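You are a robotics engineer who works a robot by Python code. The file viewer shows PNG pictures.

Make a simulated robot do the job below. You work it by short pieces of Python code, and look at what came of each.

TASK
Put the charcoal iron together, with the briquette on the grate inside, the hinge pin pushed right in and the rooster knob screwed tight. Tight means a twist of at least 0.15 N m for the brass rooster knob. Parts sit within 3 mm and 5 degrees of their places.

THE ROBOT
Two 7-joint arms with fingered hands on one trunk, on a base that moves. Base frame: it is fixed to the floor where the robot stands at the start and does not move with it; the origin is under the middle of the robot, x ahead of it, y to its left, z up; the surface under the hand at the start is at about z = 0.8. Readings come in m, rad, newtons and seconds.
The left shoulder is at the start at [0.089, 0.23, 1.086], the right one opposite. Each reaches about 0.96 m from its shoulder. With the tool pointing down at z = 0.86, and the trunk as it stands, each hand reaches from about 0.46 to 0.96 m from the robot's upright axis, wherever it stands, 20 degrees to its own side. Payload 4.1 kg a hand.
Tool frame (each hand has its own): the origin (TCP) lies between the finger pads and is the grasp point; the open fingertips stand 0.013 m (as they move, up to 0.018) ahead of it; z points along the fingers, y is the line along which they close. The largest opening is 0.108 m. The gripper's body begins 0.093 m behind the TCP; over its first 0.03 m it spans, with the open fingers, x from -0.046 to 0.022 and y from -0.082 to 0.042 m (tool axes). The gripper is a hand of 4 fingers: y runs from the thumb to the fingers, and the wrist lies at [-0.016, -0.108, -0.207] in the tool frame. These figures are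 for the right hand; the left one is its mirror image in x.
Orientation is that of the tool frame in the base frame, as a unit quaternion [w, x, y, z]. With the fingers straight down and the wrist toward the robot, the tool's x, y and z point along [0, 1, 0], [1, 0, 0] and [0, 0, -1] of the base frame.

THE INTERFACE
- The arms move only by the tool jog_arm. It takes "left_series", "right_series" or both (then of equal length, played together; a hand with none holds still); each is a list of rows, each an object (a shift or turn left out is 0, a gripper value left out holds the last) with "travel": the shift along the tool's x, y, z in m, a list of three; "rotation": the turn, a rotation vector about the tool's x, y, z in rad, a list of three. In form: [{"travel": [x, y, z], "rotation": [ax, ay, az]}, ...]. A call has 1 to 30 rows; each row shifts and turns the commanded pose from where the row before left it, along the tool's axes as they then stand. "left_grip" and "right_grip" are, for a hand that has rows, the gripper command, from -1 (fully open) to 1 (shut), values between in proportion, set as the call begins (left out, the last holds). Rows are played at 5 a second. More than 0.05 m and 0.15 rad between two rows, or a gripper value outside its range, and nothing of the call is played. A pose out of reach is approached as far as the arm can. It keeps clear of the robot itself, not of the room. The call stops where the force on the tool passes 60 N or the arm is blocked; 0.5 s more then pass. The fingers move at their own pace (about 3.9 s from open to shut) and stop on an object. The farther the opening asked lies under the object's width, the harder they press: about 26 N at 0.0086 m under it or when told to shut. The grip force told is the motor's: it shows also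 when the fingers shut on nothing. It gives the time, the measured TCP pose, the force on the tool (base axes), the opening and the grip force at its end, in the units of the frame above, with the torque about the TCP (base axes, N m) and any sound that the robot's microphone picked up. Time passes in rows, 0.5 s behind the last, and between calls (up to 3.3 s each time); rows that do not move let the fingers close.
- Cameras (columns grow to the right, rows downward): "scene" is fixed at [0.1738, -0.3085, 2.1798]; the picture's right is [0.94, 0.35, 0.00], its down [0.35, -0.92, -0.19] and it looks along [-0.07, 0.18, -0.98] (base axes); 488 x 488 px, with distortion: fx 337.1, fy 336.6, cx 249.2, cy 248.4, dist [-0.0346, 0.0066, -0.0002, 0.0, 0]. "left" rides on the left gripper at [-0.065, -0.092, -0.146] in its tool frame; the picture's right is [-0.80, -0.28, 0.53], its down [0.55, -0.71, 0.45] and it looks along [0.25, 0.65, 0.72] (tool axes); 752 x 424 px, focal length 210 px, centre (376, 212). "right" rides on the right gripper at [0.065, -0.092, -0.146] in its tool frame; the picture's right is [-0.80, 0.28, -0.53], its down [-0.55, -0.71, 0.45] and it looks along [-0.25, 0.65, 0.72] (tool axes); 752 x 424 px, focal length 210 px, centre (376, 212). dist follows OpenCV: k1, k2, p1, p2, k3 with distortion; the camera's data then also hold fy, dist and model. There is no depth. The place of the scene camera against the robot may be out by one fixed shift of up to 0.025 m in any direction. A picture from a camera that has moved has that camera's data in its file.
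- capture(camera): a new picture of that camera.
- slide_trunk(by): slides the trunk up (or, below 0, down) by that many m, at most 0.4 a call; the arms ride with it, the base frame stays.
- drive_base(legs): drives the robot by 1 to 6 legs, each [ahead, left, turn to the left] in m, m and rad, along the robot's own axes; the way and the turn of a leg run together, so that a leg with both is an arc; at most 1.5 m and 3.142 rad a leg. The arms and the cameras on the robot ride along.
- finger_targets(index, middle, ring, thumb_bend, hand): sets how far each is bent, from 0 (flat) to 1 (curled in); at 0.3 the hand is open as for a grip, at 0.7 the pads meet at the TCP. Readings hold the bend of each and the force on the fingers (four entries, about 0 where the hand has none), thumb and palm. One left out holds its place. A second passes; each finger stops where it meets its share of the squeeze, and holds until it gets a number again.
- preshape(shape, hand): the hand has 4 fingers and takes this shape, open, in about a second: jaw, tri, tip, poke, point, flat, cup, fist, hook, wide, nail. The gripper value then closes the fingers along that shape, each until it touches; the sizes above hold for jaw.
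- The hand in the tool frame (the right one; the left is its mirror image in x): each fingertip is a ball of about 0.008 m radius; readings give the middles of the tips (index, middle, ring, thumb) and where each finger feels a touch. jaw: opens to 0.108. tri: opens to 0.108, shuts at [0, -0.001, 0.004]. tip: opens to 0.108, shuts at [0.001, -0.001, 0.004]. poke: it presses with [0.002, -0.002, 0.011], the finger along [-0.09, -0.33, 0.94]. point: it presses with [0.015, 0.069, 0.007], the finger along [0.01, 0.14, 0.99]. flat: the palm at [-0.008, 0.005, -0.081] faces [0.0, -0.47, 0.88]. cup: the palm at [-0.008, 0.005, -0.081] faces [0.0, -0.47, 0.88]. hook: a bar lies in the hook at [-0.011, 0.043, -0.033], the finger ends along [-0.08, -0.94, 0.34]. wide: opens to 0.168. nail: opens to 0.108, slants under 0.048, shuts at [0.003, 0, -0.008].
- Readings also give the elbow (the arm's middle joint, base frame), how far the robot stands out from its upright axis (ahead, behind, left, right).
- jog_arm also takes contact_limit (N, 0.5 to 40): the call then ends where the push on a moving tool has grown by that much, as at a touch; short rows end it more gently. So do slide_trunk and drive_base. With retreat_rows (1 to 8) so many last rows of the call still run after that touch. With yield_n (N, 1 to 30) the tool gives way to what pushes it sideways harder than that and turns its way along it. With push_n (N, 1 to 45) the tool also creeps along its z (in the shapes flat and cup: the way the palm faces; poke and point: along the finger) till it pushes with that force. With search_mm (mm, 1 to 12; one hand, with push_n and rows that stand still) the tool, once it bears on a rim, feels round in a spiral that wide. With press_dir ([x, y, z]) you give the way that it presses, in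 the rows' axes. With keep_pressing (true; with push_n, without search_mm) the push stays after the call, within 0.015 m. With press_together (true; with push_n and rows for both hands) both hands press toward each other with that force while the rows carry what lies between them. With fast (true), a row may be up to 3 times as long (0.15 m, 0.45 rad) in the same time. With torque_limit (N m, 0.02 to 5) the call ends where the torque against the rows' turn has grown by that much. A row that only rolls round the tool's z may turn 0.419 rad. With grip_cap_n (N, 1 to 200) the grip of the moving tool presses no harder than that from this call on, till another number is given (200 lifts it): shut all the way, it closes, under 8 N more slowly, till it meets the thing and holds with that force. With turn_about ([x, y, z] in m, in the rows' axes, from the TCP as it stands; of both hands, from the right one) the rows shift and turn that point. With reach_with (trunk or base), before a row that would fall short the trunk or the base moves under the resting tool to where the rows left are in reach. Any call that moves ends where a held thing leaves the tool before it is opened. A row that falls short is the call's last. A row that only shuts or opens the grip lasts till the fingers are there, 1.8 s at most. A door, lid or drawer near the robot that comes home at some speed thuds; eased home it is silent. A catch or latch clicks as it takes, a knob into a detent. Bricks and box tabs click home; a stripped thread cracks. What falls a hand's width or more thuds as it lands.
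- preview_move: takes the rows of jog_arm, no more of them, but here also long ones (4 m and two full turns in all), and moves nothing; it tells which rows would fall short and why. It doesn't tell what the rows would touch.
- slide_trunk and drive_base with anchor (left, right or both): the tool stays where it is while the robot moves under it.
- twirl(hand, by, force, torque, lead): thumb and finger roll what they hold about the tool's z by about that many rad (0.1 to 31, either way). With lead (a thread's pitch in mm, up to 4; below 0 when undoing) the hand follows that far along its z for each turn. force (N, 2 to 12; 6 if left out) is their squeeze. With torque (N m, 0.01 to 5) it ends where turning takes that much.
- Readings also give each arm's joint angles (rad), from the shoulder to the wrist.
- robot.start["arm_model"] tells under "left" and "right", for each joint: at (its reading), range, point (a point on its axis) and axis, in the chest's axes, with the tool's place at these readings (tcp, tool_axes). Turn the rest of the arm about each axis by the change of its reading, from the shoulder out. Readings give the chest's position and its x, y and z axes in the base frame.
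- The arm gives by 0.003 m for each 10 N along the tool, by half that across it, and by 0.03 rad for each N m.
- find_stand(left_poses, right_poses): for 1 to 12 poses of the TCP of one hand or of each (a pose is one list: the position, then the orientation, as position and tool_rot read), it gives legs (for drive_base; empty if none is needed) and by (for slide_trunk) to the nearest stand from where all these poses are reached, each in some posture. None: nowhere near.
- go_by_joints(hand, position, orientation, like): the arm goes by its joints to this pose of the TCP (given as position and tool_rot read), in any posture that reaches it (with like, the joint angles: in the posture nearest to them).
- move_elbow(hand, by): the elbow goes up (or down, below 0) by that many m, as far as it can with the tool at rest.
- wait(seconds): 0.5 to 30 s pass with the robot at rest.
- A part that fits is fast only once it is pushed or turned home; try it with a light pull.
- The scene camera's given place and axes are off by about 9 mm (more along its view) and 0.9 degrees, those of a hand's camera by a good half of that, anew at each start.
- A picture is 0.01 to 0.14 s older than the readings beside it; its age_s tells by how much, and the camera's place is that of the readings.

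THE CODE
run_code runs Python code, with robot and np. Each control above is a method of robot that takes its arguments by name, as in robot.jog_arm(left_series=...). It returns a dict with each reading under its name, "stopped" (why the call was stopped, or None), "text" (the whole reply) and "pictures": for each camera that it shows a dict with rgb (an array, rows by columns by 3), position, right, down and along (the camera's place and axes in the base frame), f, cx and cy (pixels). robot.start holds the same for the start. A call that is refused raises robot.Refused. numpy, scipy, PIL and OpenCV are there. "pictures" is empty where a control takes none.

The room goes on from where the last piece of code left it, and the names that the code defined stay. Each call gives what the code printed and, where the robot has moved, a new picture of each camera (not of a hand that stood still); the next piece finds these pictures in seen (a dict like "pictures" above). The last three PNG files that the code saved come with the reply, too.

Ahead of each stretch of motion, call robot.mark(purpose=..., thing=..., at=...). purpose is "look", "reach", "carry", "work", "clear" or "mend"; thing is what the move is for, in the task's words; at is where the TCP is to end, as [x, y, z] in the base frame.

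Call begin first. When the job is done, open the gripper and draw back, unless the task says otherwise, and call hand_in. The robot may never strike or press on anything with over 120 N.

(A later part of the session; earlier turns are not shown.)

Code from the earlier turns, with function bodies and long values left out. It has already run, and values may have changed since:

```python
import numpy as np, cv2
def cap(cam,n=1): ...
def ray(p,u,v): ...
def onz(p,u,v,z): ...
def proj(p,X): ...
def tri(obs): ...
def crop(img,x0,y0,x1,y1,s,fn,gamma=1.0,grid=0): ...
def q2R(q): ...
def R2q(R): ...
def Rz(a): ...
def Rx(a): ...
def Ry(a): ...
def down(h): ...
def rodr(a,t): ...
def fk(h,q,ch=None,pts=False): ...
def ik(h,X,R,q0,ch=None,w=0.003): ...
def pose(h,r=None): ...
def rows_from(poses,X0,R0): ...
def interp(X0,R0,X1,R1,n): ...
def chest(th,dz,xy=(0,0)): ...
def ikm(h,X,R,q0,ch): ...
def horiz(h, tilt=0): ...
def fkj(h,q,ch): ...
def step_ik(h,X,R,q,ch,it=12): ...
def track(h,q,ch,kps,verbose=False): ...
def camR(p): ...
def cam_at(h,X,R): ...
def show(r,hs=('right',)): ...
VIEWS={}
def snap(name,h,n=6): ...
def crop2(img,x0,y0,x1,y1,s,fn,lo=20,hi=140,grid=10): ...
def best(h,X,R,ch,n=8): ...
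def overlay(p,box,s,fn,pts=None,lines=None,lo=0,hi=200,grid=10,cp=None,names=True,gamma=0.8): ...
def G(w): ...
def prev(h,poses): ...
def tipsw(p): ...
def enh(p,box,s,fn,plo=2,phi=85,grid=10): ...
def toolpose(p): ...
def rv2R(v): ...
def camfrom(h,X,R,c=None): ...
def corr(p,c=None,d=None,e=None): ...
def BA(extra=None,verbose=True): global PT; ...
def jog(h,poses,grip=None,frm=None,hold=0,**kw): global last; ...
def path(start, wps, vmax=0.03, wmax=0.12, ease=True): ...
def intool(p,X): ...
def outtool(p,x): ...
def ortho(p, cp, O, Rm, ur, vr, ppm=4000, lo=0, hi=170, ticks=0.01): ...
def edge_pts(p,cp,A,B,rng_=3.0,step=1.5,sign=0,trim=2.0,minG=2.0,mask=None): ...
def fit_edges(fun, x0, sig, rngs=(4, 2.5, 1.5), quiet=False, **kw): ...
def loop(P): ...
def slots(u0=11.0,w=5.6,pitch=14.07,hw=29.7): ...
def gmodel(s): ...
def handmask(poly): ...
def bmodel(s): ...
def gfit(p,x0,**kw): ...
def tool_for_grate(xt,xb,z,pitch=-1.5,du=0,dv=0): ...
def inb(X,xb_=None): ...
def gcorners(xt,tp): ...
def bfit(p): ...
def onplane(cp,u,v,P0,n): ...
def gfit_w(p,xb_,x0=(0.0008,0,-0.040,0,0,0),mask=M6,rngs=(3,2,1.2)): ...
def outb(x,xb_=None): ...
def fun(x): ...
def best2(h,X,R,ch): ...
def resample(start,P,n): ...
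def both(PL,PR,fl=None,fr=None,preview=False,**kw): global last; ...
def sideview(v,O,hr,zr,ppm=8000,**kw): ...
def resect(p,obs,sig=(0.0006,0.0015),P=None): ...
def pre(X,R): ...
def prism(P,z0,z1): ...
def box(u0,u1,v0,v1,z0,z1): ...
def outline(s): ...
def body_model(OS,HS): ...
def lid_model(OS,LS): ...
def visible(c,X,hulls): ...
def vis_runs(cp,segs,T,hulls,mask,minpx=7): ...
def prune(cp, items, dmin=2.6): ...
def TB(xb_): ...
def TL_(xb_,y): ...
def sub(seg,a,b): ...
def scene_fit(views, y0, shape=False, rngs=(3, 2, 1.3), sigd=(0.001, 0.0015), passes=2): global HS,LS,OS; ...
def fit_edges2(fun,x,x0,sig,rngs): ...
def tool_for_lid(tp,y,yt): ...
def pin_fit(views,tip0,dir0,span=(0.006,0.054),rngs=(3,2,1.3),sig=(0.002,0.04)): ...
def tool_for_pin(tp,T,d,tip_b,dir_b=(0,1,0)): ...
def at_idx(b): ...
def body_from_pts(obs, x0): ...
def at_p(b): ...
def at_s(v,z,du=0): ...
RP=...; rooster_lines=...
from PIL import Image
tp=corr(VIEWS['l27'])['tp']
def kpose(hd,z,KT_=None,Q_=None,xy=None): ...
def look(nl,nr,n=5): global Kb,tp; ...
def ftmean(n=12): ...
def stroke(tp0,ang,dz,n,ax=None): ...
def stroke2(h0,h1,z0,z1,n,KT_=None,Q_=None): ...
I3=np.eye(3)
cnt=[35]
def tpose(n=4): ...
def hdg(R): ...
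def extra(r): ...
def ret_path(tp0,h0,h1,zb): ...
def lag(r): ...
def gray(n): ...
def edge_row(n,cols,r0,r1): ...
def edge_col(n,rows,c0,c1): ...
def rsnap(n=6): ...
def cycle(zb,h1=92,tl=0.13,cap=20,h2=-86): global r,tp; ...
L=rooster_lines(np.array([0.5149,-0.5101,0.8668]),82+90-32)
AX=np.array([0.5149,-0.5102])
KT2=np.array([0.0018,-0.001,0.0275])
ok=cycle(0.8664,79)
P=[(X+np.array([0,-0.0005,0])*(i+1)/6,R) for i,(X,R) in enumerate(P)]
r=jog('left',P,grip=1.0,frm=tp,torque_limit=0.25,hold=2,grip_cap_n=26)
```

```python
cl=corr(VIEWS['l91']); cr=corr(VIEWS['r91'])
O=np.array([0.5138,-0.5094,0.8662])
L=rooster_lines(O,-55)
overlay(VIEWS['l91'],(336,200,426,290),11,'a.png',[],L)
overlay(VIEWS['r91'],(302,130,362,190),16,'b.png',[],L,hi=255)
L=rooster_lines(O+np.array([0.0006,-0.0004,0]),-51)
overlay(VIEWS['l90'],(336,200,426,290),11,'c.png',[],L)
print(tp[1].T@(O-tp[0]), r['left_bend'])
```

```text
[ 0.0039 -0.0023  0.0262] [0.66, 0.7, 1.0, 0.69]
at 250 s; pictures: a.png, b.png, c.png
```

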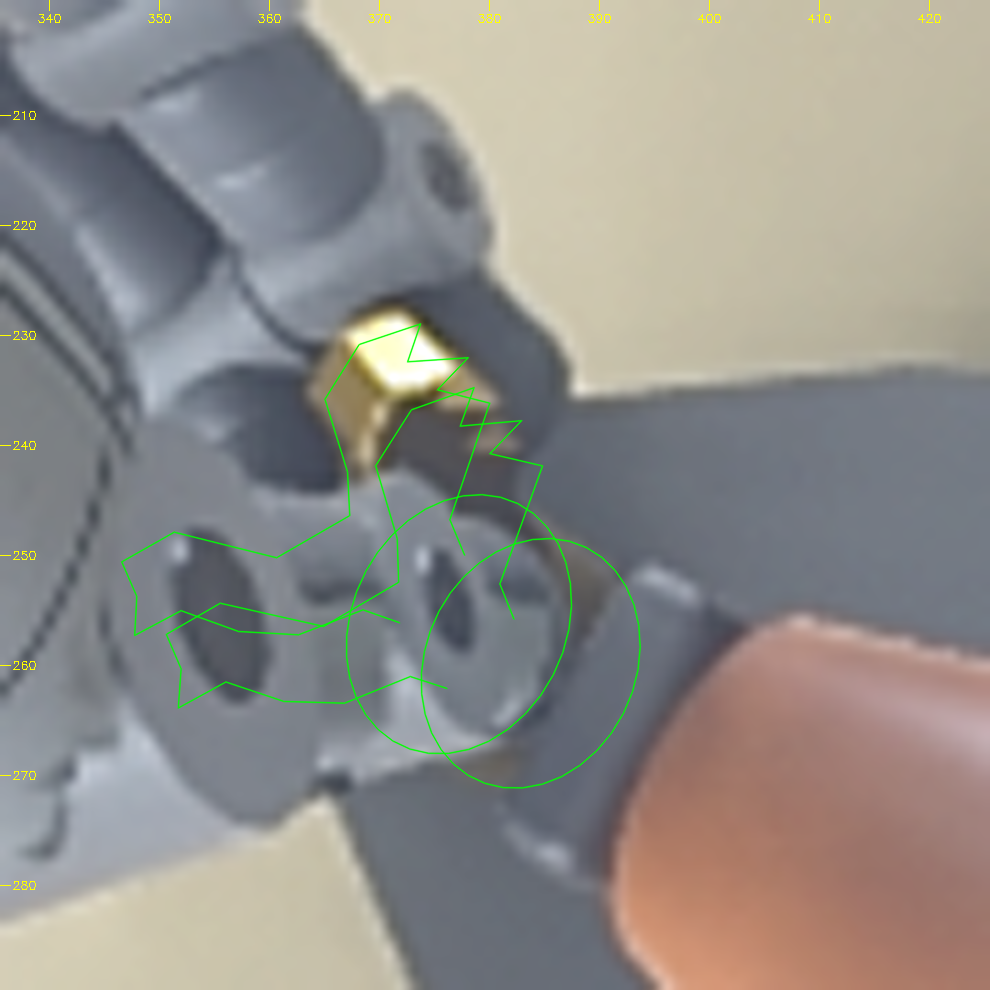

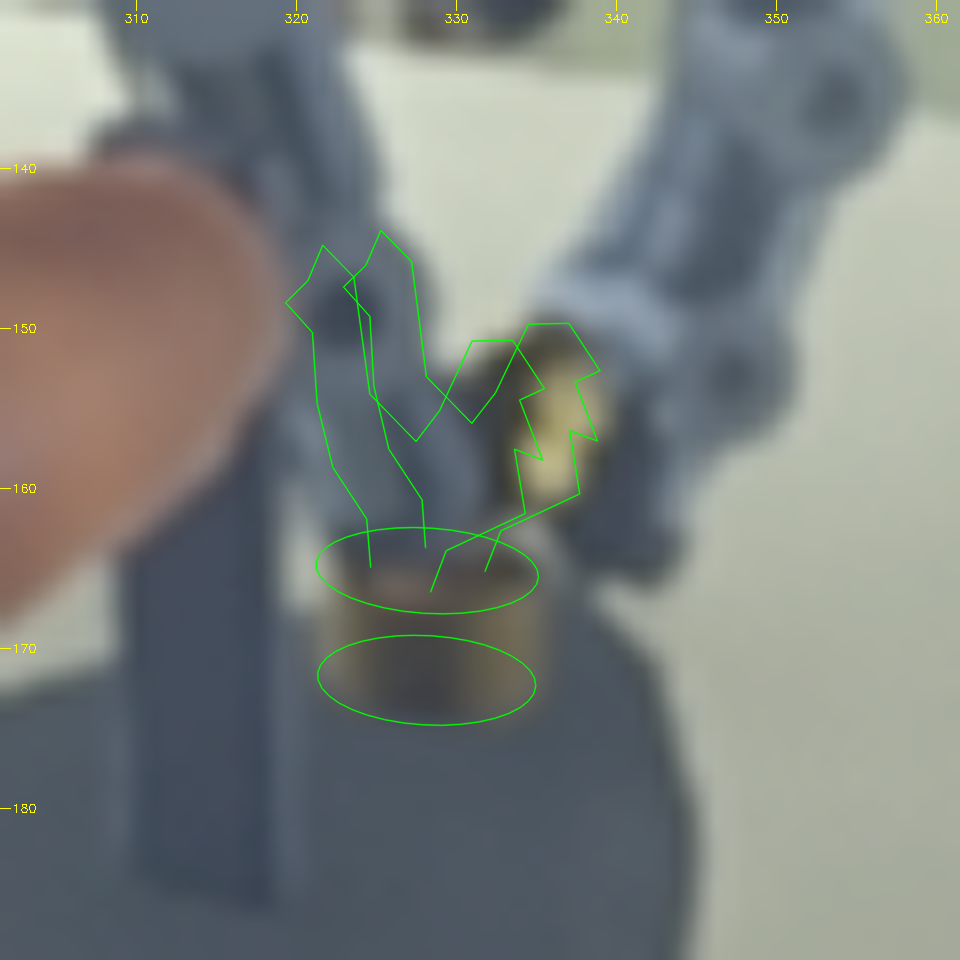

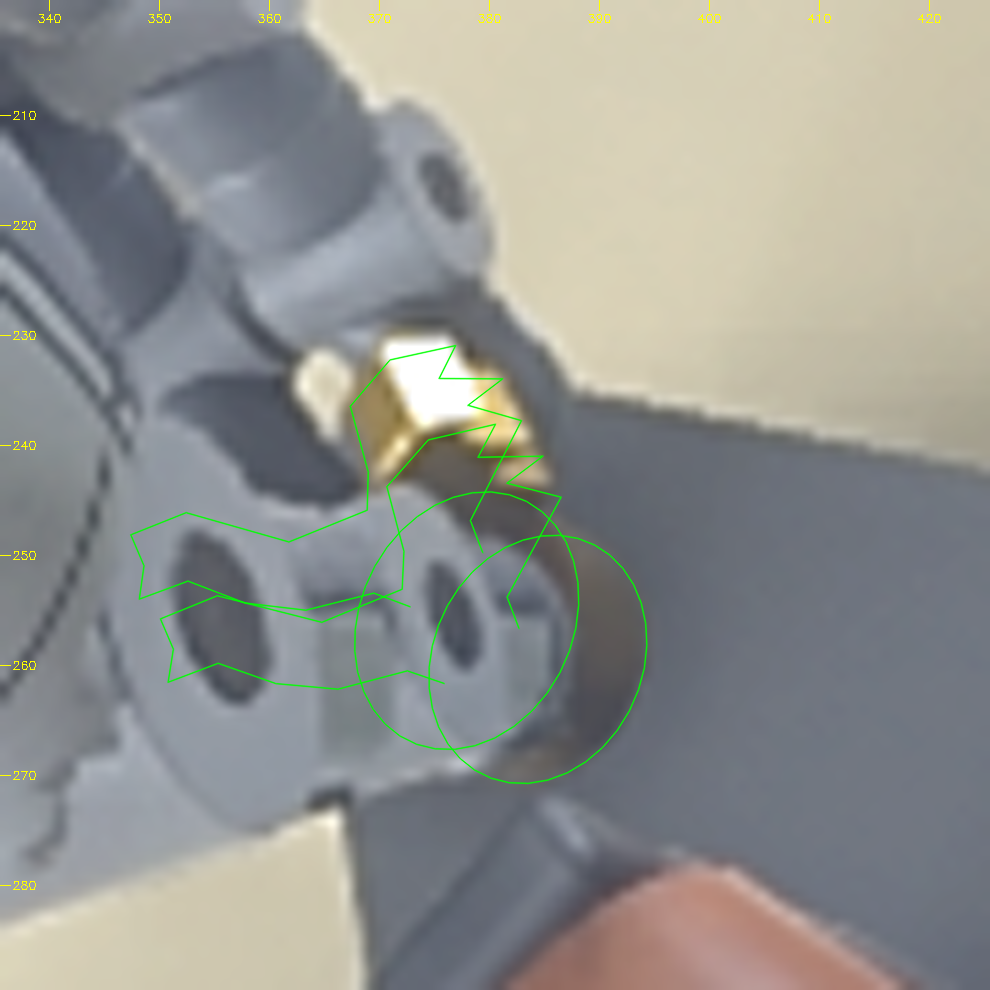

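```python
AX=np.array([0.5141,-0.5096])
KT=np.array([-0.0008,-0.0008,0.0298])
T=kpose(18,0.8662,KT,I3,xy=AX); print(T[0]-tp[0])
robot.mark(purpose="reach", thing="rooster knob", at=[float(x) for x in T[0]])
P=[tp]+list(interp(tp[0],tp[1],T[0],T[1],2))
r=jog('left',P,grip=G(0.022),frm=tp)
print(r['left_fingertips'],r['left_bend'])
look('l92','r92',4)
L=rooster_lines(np.array([AX[0],AX[1],0.8662]),-52)
overlay(VIEWS['l92'],(336,200,426,290),11,'a.png',[],L)
overlay(VIEWS['r92'],(302,130,362,190),16,'b.png',[],L,hi=255)
print(tp[1].T@(np.array([AX[0],AX[1],0.8662])-tp[0]))
```

```text
[-0.0026  0.0039  0.0036]
t 252.8 stopped None
left [ 0.5136 -0.507   0.8981] y [0.951 0.31  0.   ] z [ 0.  0. -1.] F [-0.1, 0.7, -0.2] T [0.05, 0.02, 0.0] w 0.023 gf 0.1 ff [0.0, 0.2, 0.0, 0.0, 0.0, 0.0] q [2.079, 0.105, -2.094, 1.419, -1.463, 1.182, -0.824] elb [0.4461, -0.2928, 1.3452]
  left joints allow a turn about the tool's z of [3.316, -5.236]
[[-0.0104, 0.0181, 0.0038], [0.0093, 0.019, 0.004], [0.027, -0.0083, -0.0606], [0.001, -0.0196, 0.0033]] [0.62, 0.62, 0.95, 0.62]
tcp [ 0.5145 -0.5079  0.8977] knob bottom [ 0.514  -0.5089  0.8679] off [-1.   1.4 -8.3] axis [ 0.001  0.001 -1.   ] hd 17.972338690279837
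[-0.0015 -0.0009  0.0315]
at 253 s; pictures: scene, left, c.png, a.png, b.png
```

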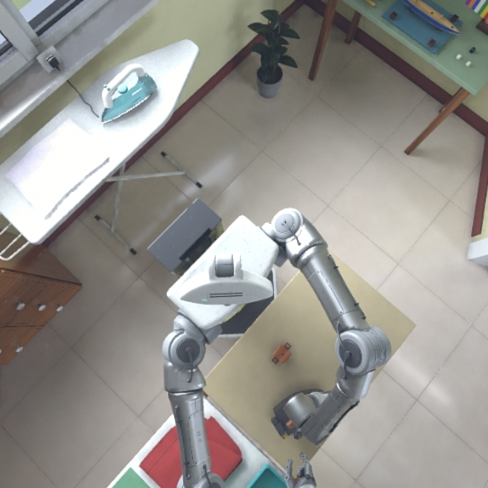

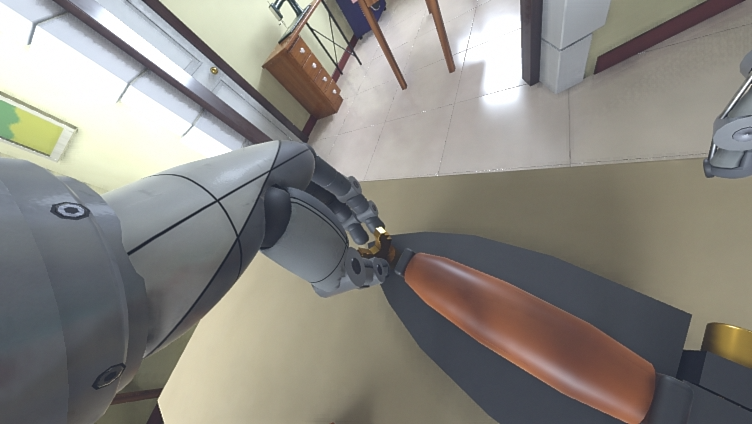

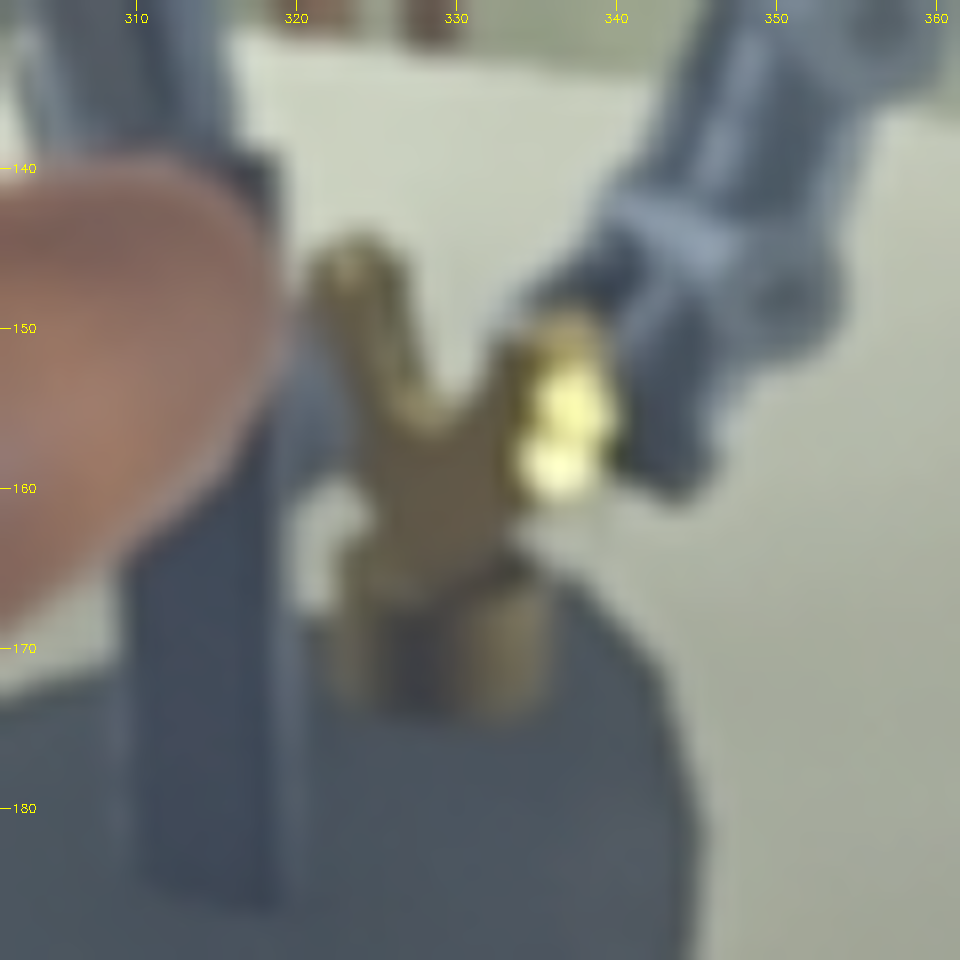

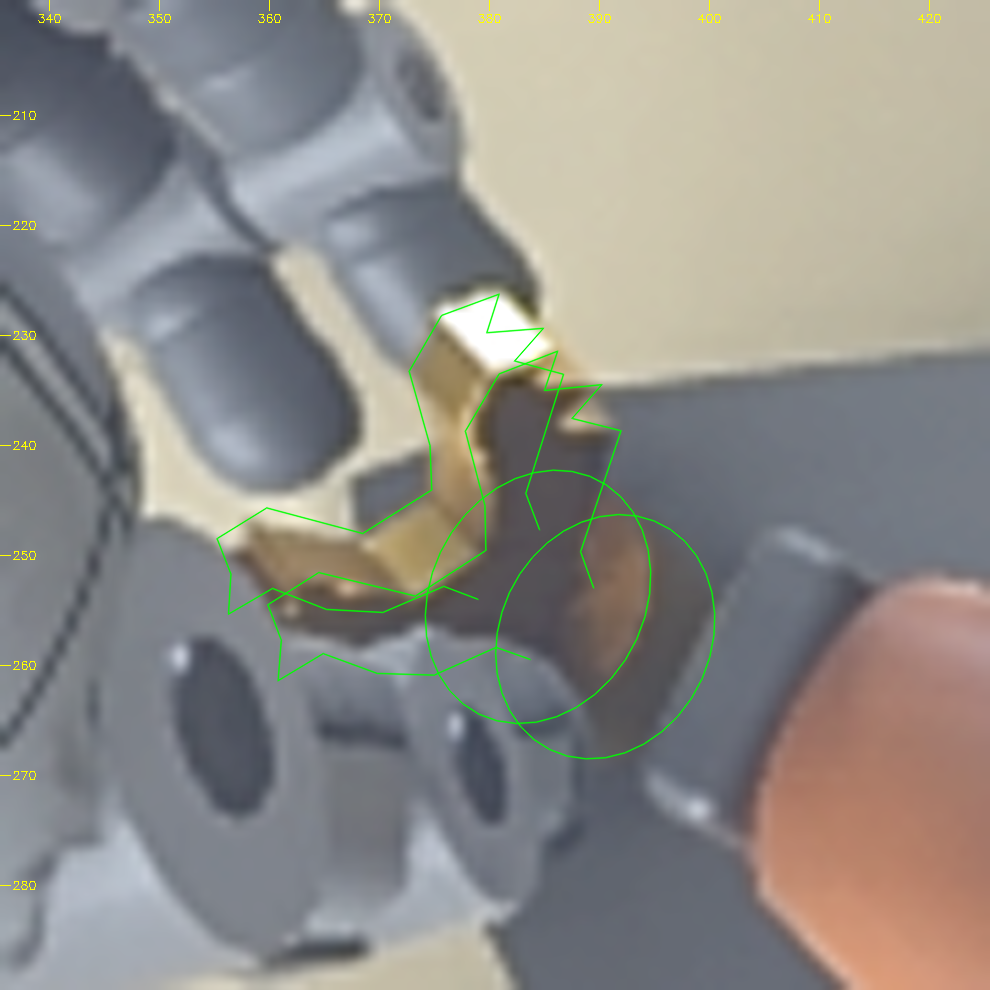

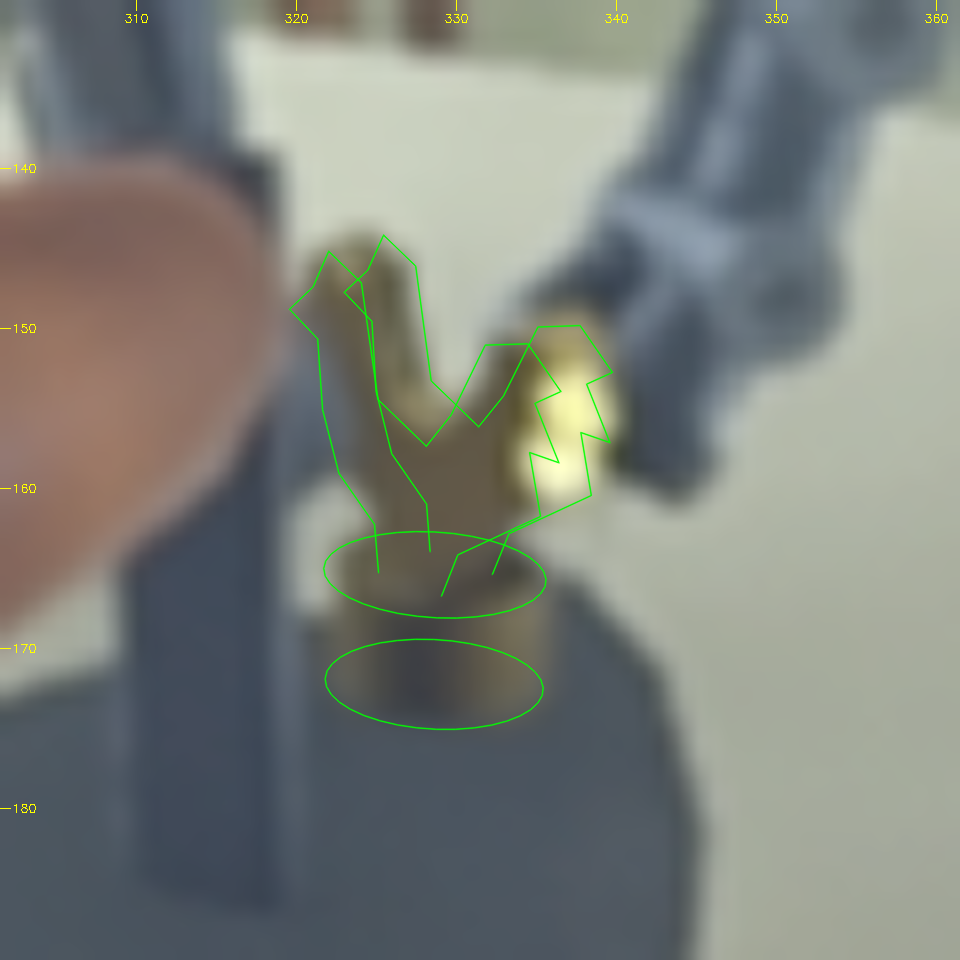

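```python
robot.mark(purpose="work", thing="rooster knob", at=[float(x) for x in tp[0]])
r=robot.finger_targets(index=0.74,thumb_bend=0.74,hand='left'); last=r
show(r,('left',))
print(r['left_fingertips'],r['left_bend'],extra(r))
look('l93','r93',4)
L=rooster_lines(np.array([AX[0],AX[1],0.8662]),-52)
overlay(VIEWS['l93'],(336,200,426,290),11,'a.png',[],L)
overlay(VIEWS['r93'],(302,130,362,190),16,'b.png',[],L,hi=255)
```

```text
t 253.8 stopped None
left [ 0.5139 -0.5072  0.8972] y [ 0.95   0.313 -0.003] z [-0.003 -0.    -1.   ] F [-3.7, -1.8, -0.4] T [0.0, -0.03, 0.19] w 0.0087 gf 15.1 ff [13.8, 0.0, 0.0, 0.0, 17.2, 0.0] q [2.077, 0.103, -2.094, 1.415, -1.459, 1.183, -0.822] elb [0.4476, -0.2912, 1.3452]
  left_mean force [-2.2, -0.62, 0.3]
  left_touch [[-0.0121, 0.0093, 0.0041], None, None, [0.0007, -0.0024, 0.0027]]
  right_mean force [-0.1, -0.3, -0.1]
[[-0.0103, 0.0138, 0.0044], [0.0093, 0.019, 0.004], [0.027, -0.0083, -0.0606], [-0.0004, -0.0079, 0.003]] [0.66, 0.62, 0.95, 0.71] []
tcp [ 0.5139 -0.5082  0.897 ] knob bottom [ 0.5134 -0.5092  0.8672] off [-1.6  1.1 -9. ] axis [-0.001  0.001 -1.   ] hd 18.267852817489114
at 254 s; pictures: scene, left, c.png, a.png, b.png
```

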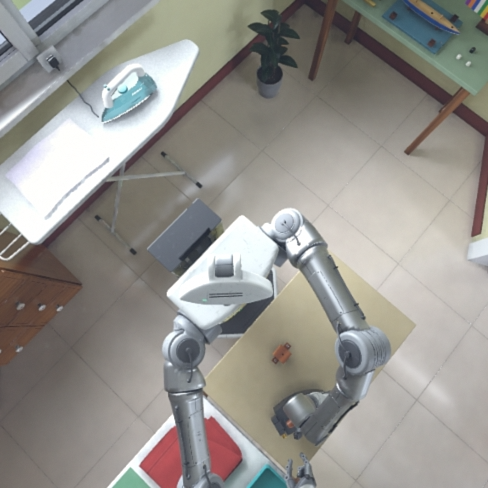

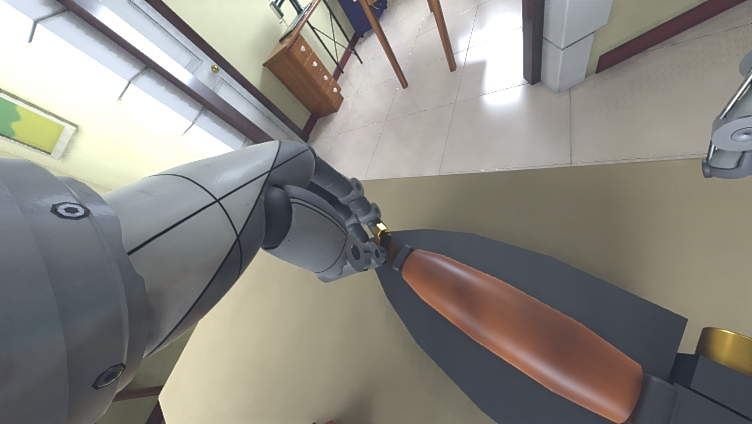

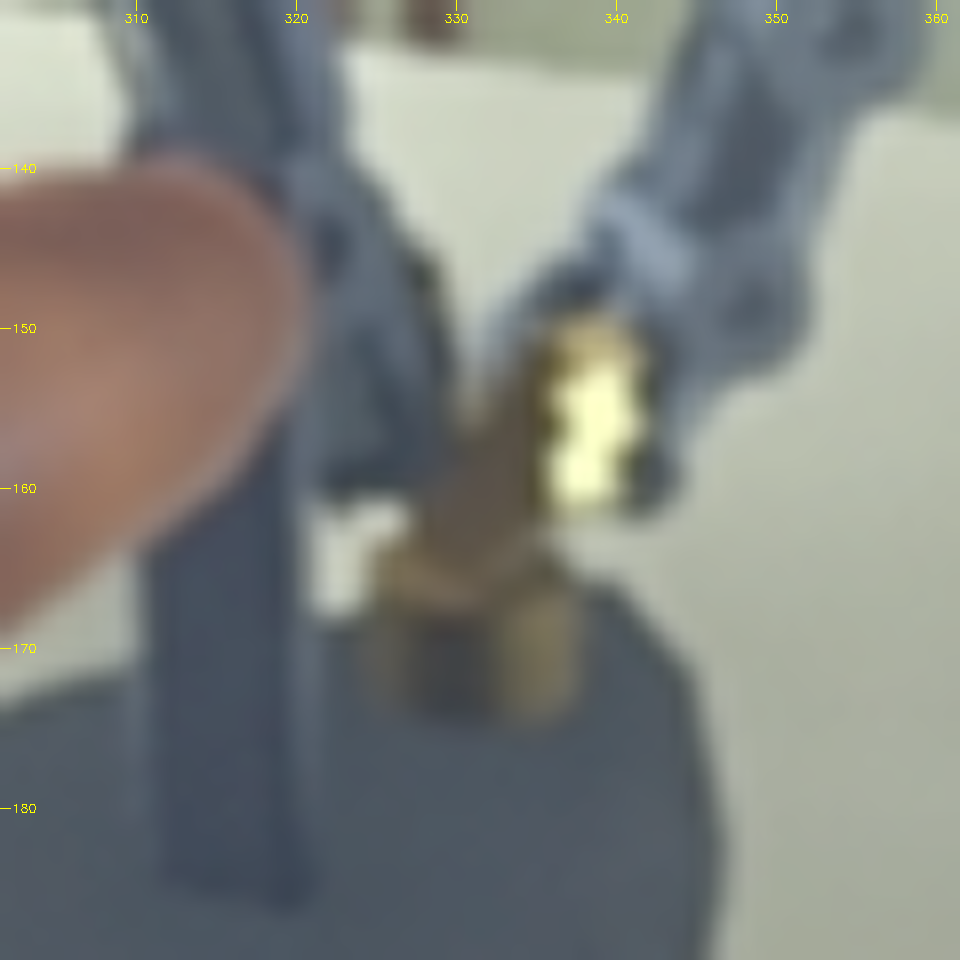

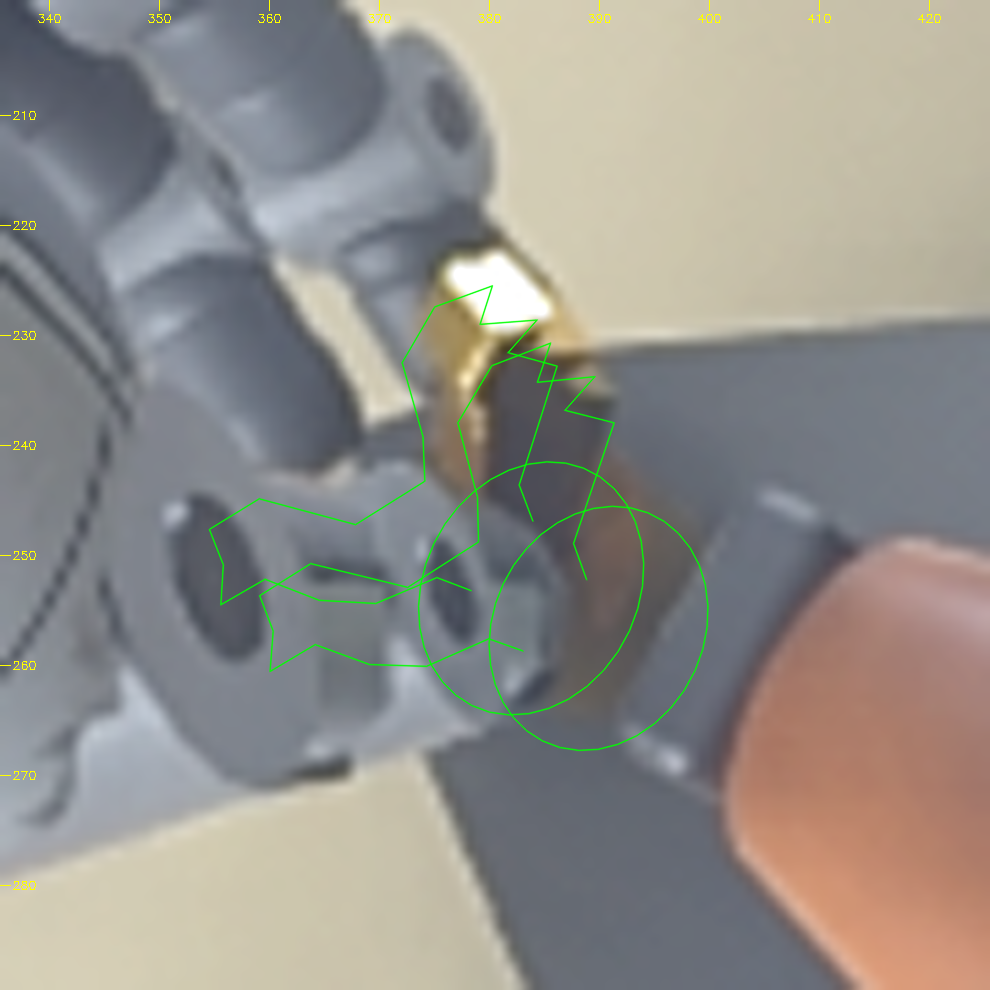

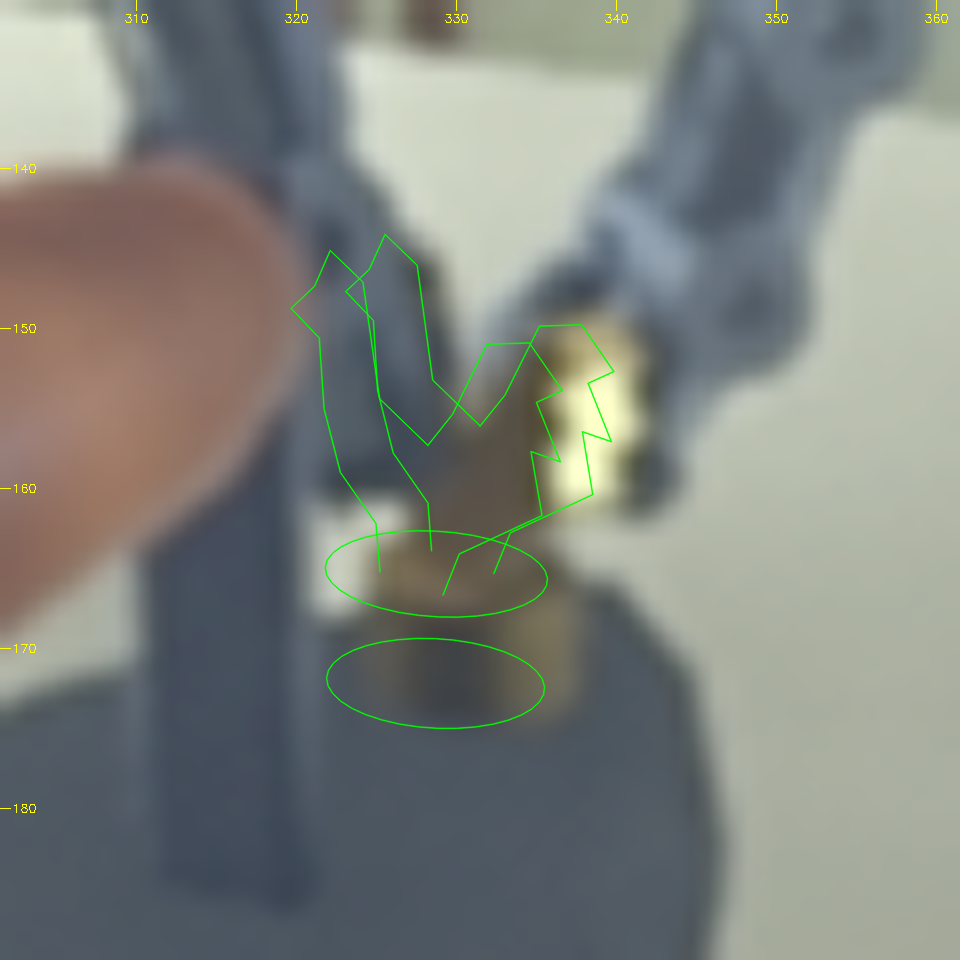

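```python
AX=np.array([0.5173,-0.5100])
P=stroke(tp,-12,0.0,6,ax=AX)
robot.mark(purpose="work", thing="rooster knob", at=[float(x) for x in P[-1][0]])
r=jog('left',P,frm=tp,torque_limit=0.15,hold=4)
print(r['left_fingertips'],r['left_bend'],extra(r))
look('l94','r94',4)
L=rooster_lines(np.array([AX[0],AX[1],0.8662]),-54)
overlay(VIEWS['l94'],(336,200,426,290),11,'a.png',[],L)
overlay(VIEWS['r94'],(302,130,362,190),16,'b.png',[],L,hi=255)
```

```text
t 256.6 stopped None
left [ 0.5169 -0.5061  0.8979] y [0.994 0.107 0.   ] z [ 0.  0. -1.] F [0.5, -2.1, 0.3] T [-0.01, -0.07, 0.25] w 0.0086 gf 16.8 ff [16.3, 0.0, 0.0, 0.1, 17.0, 0.0] q [2.058, 0.162, -2.049, 1.506, -1.621, 1.131, -0.901] elb [0.459, -0.2772, 1.3469]
  left_mean force [-0.78, -2.4, 0.39]
  left_touch [[-0.0125, 0.0105, 0.004], None, None, [-0.0014, -0.0012, 0.0028]]
  right_mean force [-0.17, 0.12, -0.11]
  left joints allow a turn about the tool's z of [3.142, -5.411]
[[-0.0109, 0.0147, 0.0038], [0.0093, 0.019, 0.004], [0.027, -0.0083, -0.0606], [-0.0001, -0.0067, 0.0035]] [0.64, 0.62, 0.95, 0.72] []
tcp [ 0.5162 -0.5069  0.8976] knob bottom [ 0.5156 -0.5077  0.8678] off [ 0.6  2.6 -8.4] axis [ 0.001  0.001 -1.   ] hd 6.184657746096693
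at 257 s; pictures: scene, left, c.png, a.png, b.png
```

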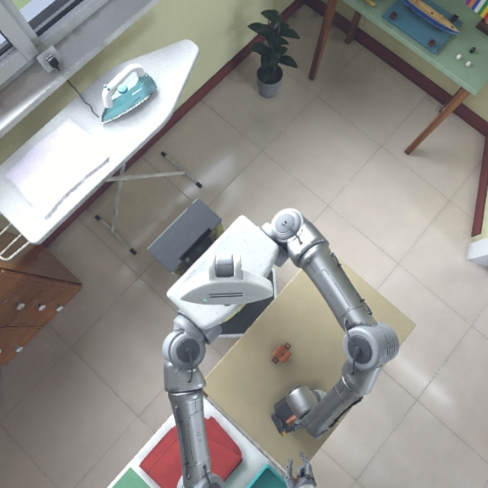

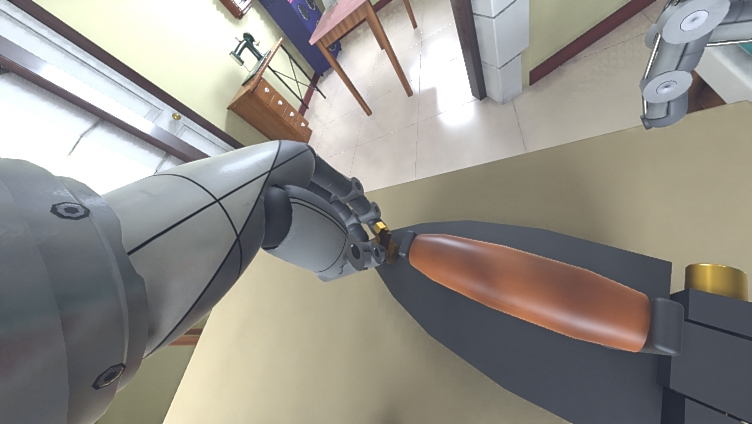

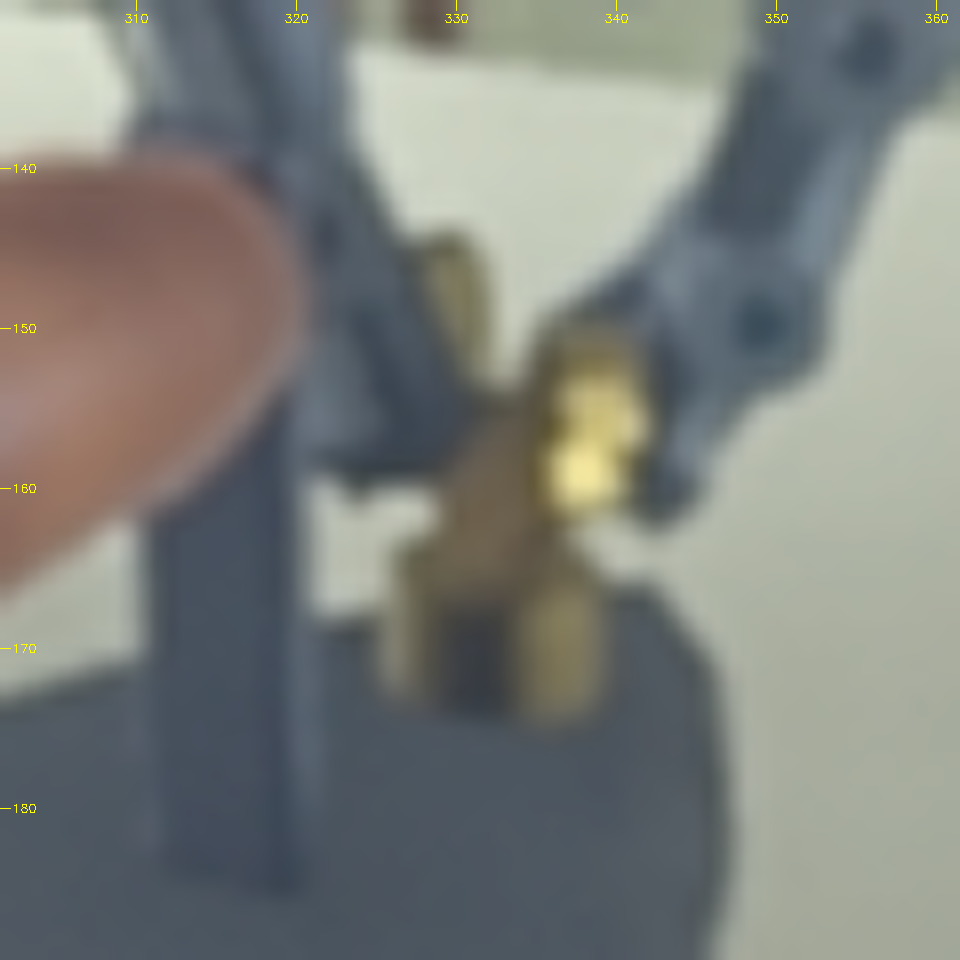

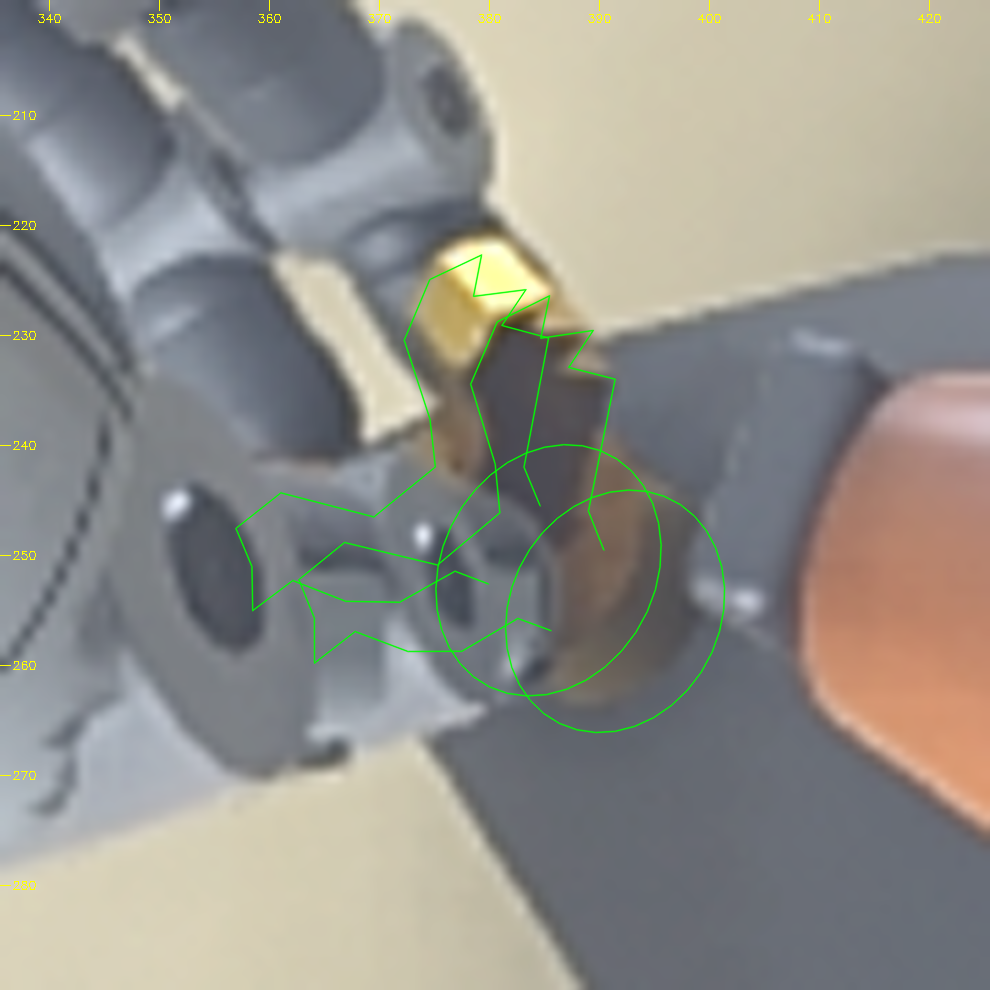

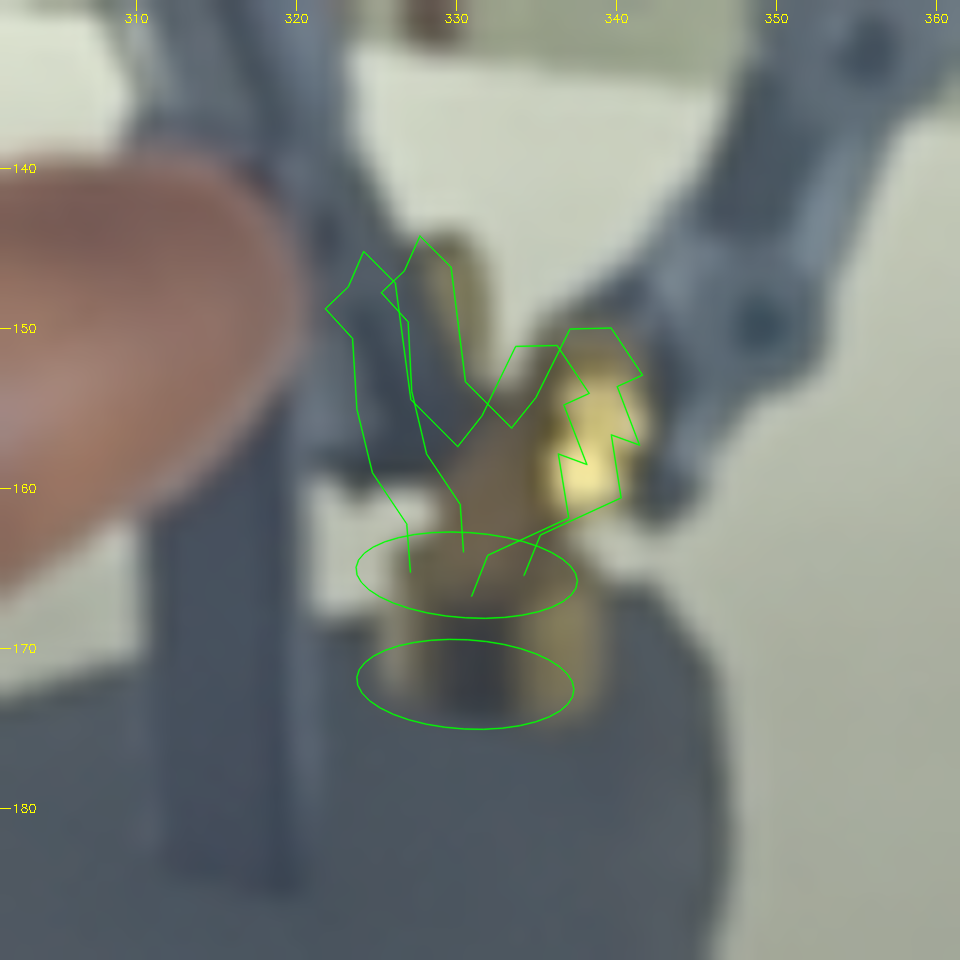

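```python
for i in range(2):
    r=robot.wait(seconds=0.5); last=r
    print(r['left_ft_torque'],r.get('left_mean force'),r['left_finger forces'])
snap('l95','left',6); snap('r95','right',6)
overlay(VIEWS['l95'],(632,230,752,420),5,'a.png',[],[],hi=160)
Image.fromarray(np.asarray(VIEWS['r95']['rgb']).astype(np.uint8)).resize((1504,848),Image.BICUBIC).save('b.png')
```

```text
[-0.04, -0.1, 0.21] [-0.02, -1.74, -0.27] [15.9, 0.0, 0.1, 0.0, 16.3, 0.0]
[0.01, -0.06, 0.19] [0.09, -0.91, -0.15] [15.9, 0.1, 0.1, 0.1, 16.1, 0.0]
at 258 s; pictures: scene, a.png, b.png
```

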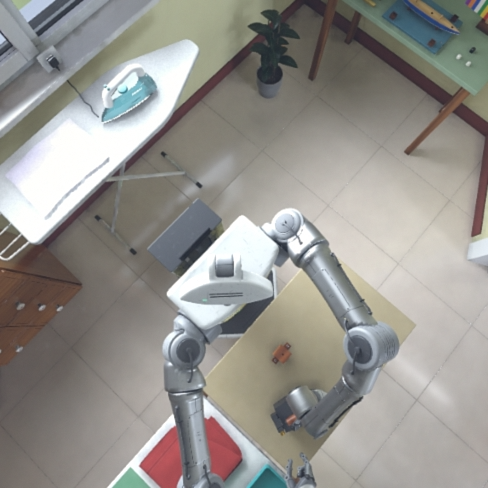

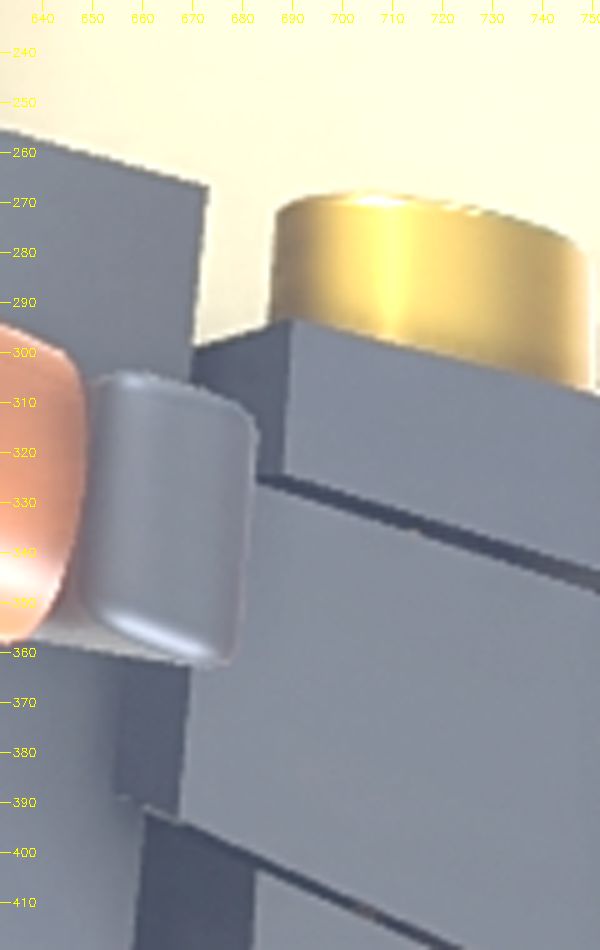

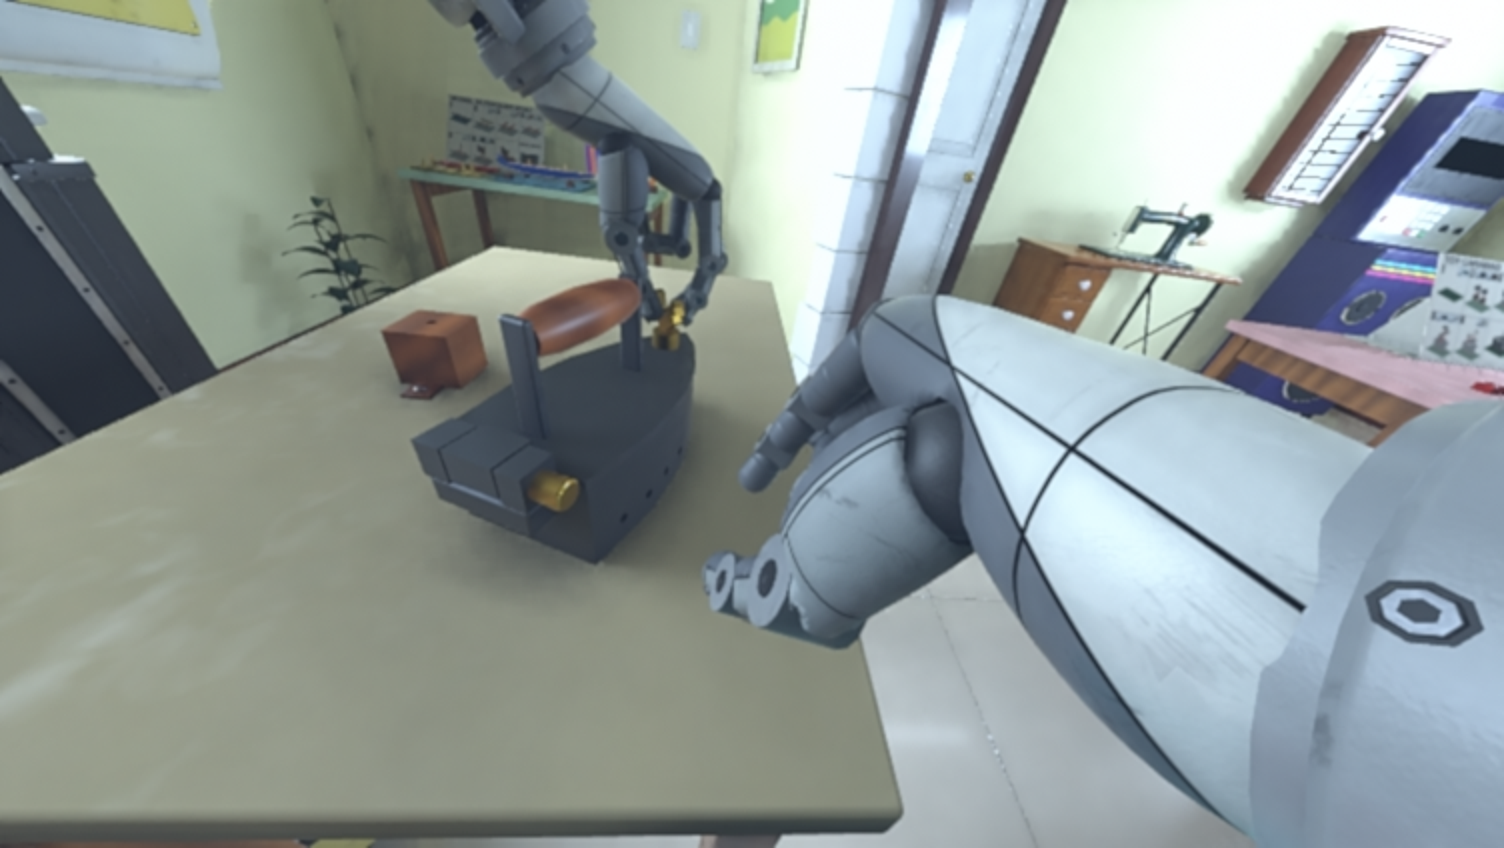

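```python
tp=corr(VIEWS['l95'])['tp']
Xe=tp[0]+np.array([0.0,0.07,0.14])
robot.mark(purpose="clear", thing="rooster knob", at=[float(x) for x in Xe])
P=[tp]+list(path(tp,[(tp[0]+np.array([0,0,0.025]),tp[1]),(tp[0]+np.array([0,0.003,0.055]),tp[1]),(Xe,tp[1])],vmax=0.028))
prev('left',P)
r=jog('left',P,grip=G(0.06),frm=tp)
print(extra(r))
snap('l96','left',6); snap('r96','right',8)
overlay(VIEWS['r96'],(195,190,315,290),9,'a.png',[],[],hi=160)
overlay(VIEWS['r40'],(195,190,315,290),9,'b.png',[],[],hi=160)
overlay(VIEWS['r96'],(302,130,362,190),16,'c.png',[],[],hi=220)
```

```text
every row is in reach
left fingertips at the last pose, as now bent (base frame): [[0.531, -0.447, 1.032], [0.533, -0.427, 1.032], [0.504, -0.412, 1.096], [0.509, -0.439, 1.033]]
t 261.6 stopped None
left [ 0.5167 -0.4353  1.0369] y [0.995 0.1   0.003] z [ 0.003  0.    -1.   ] F [0.5, 0.0, 0.9] T [-0.03, -0.03, -0.01] w 0.0601 gf 0.1 ff [0.1, 0.0, 0.1, 0.1, 0.0, 0.0] q [2.265, 0.478, -1.979, 1.782, -1.522, 1.197, -1.012] elb [0.4591, -0.1767, 1.4574]
  left joints allow a turn about the tool's z of [1.571, -6.109]
[]
at 262 s; pictures: scene, left, a.png, b.png, c.png
```

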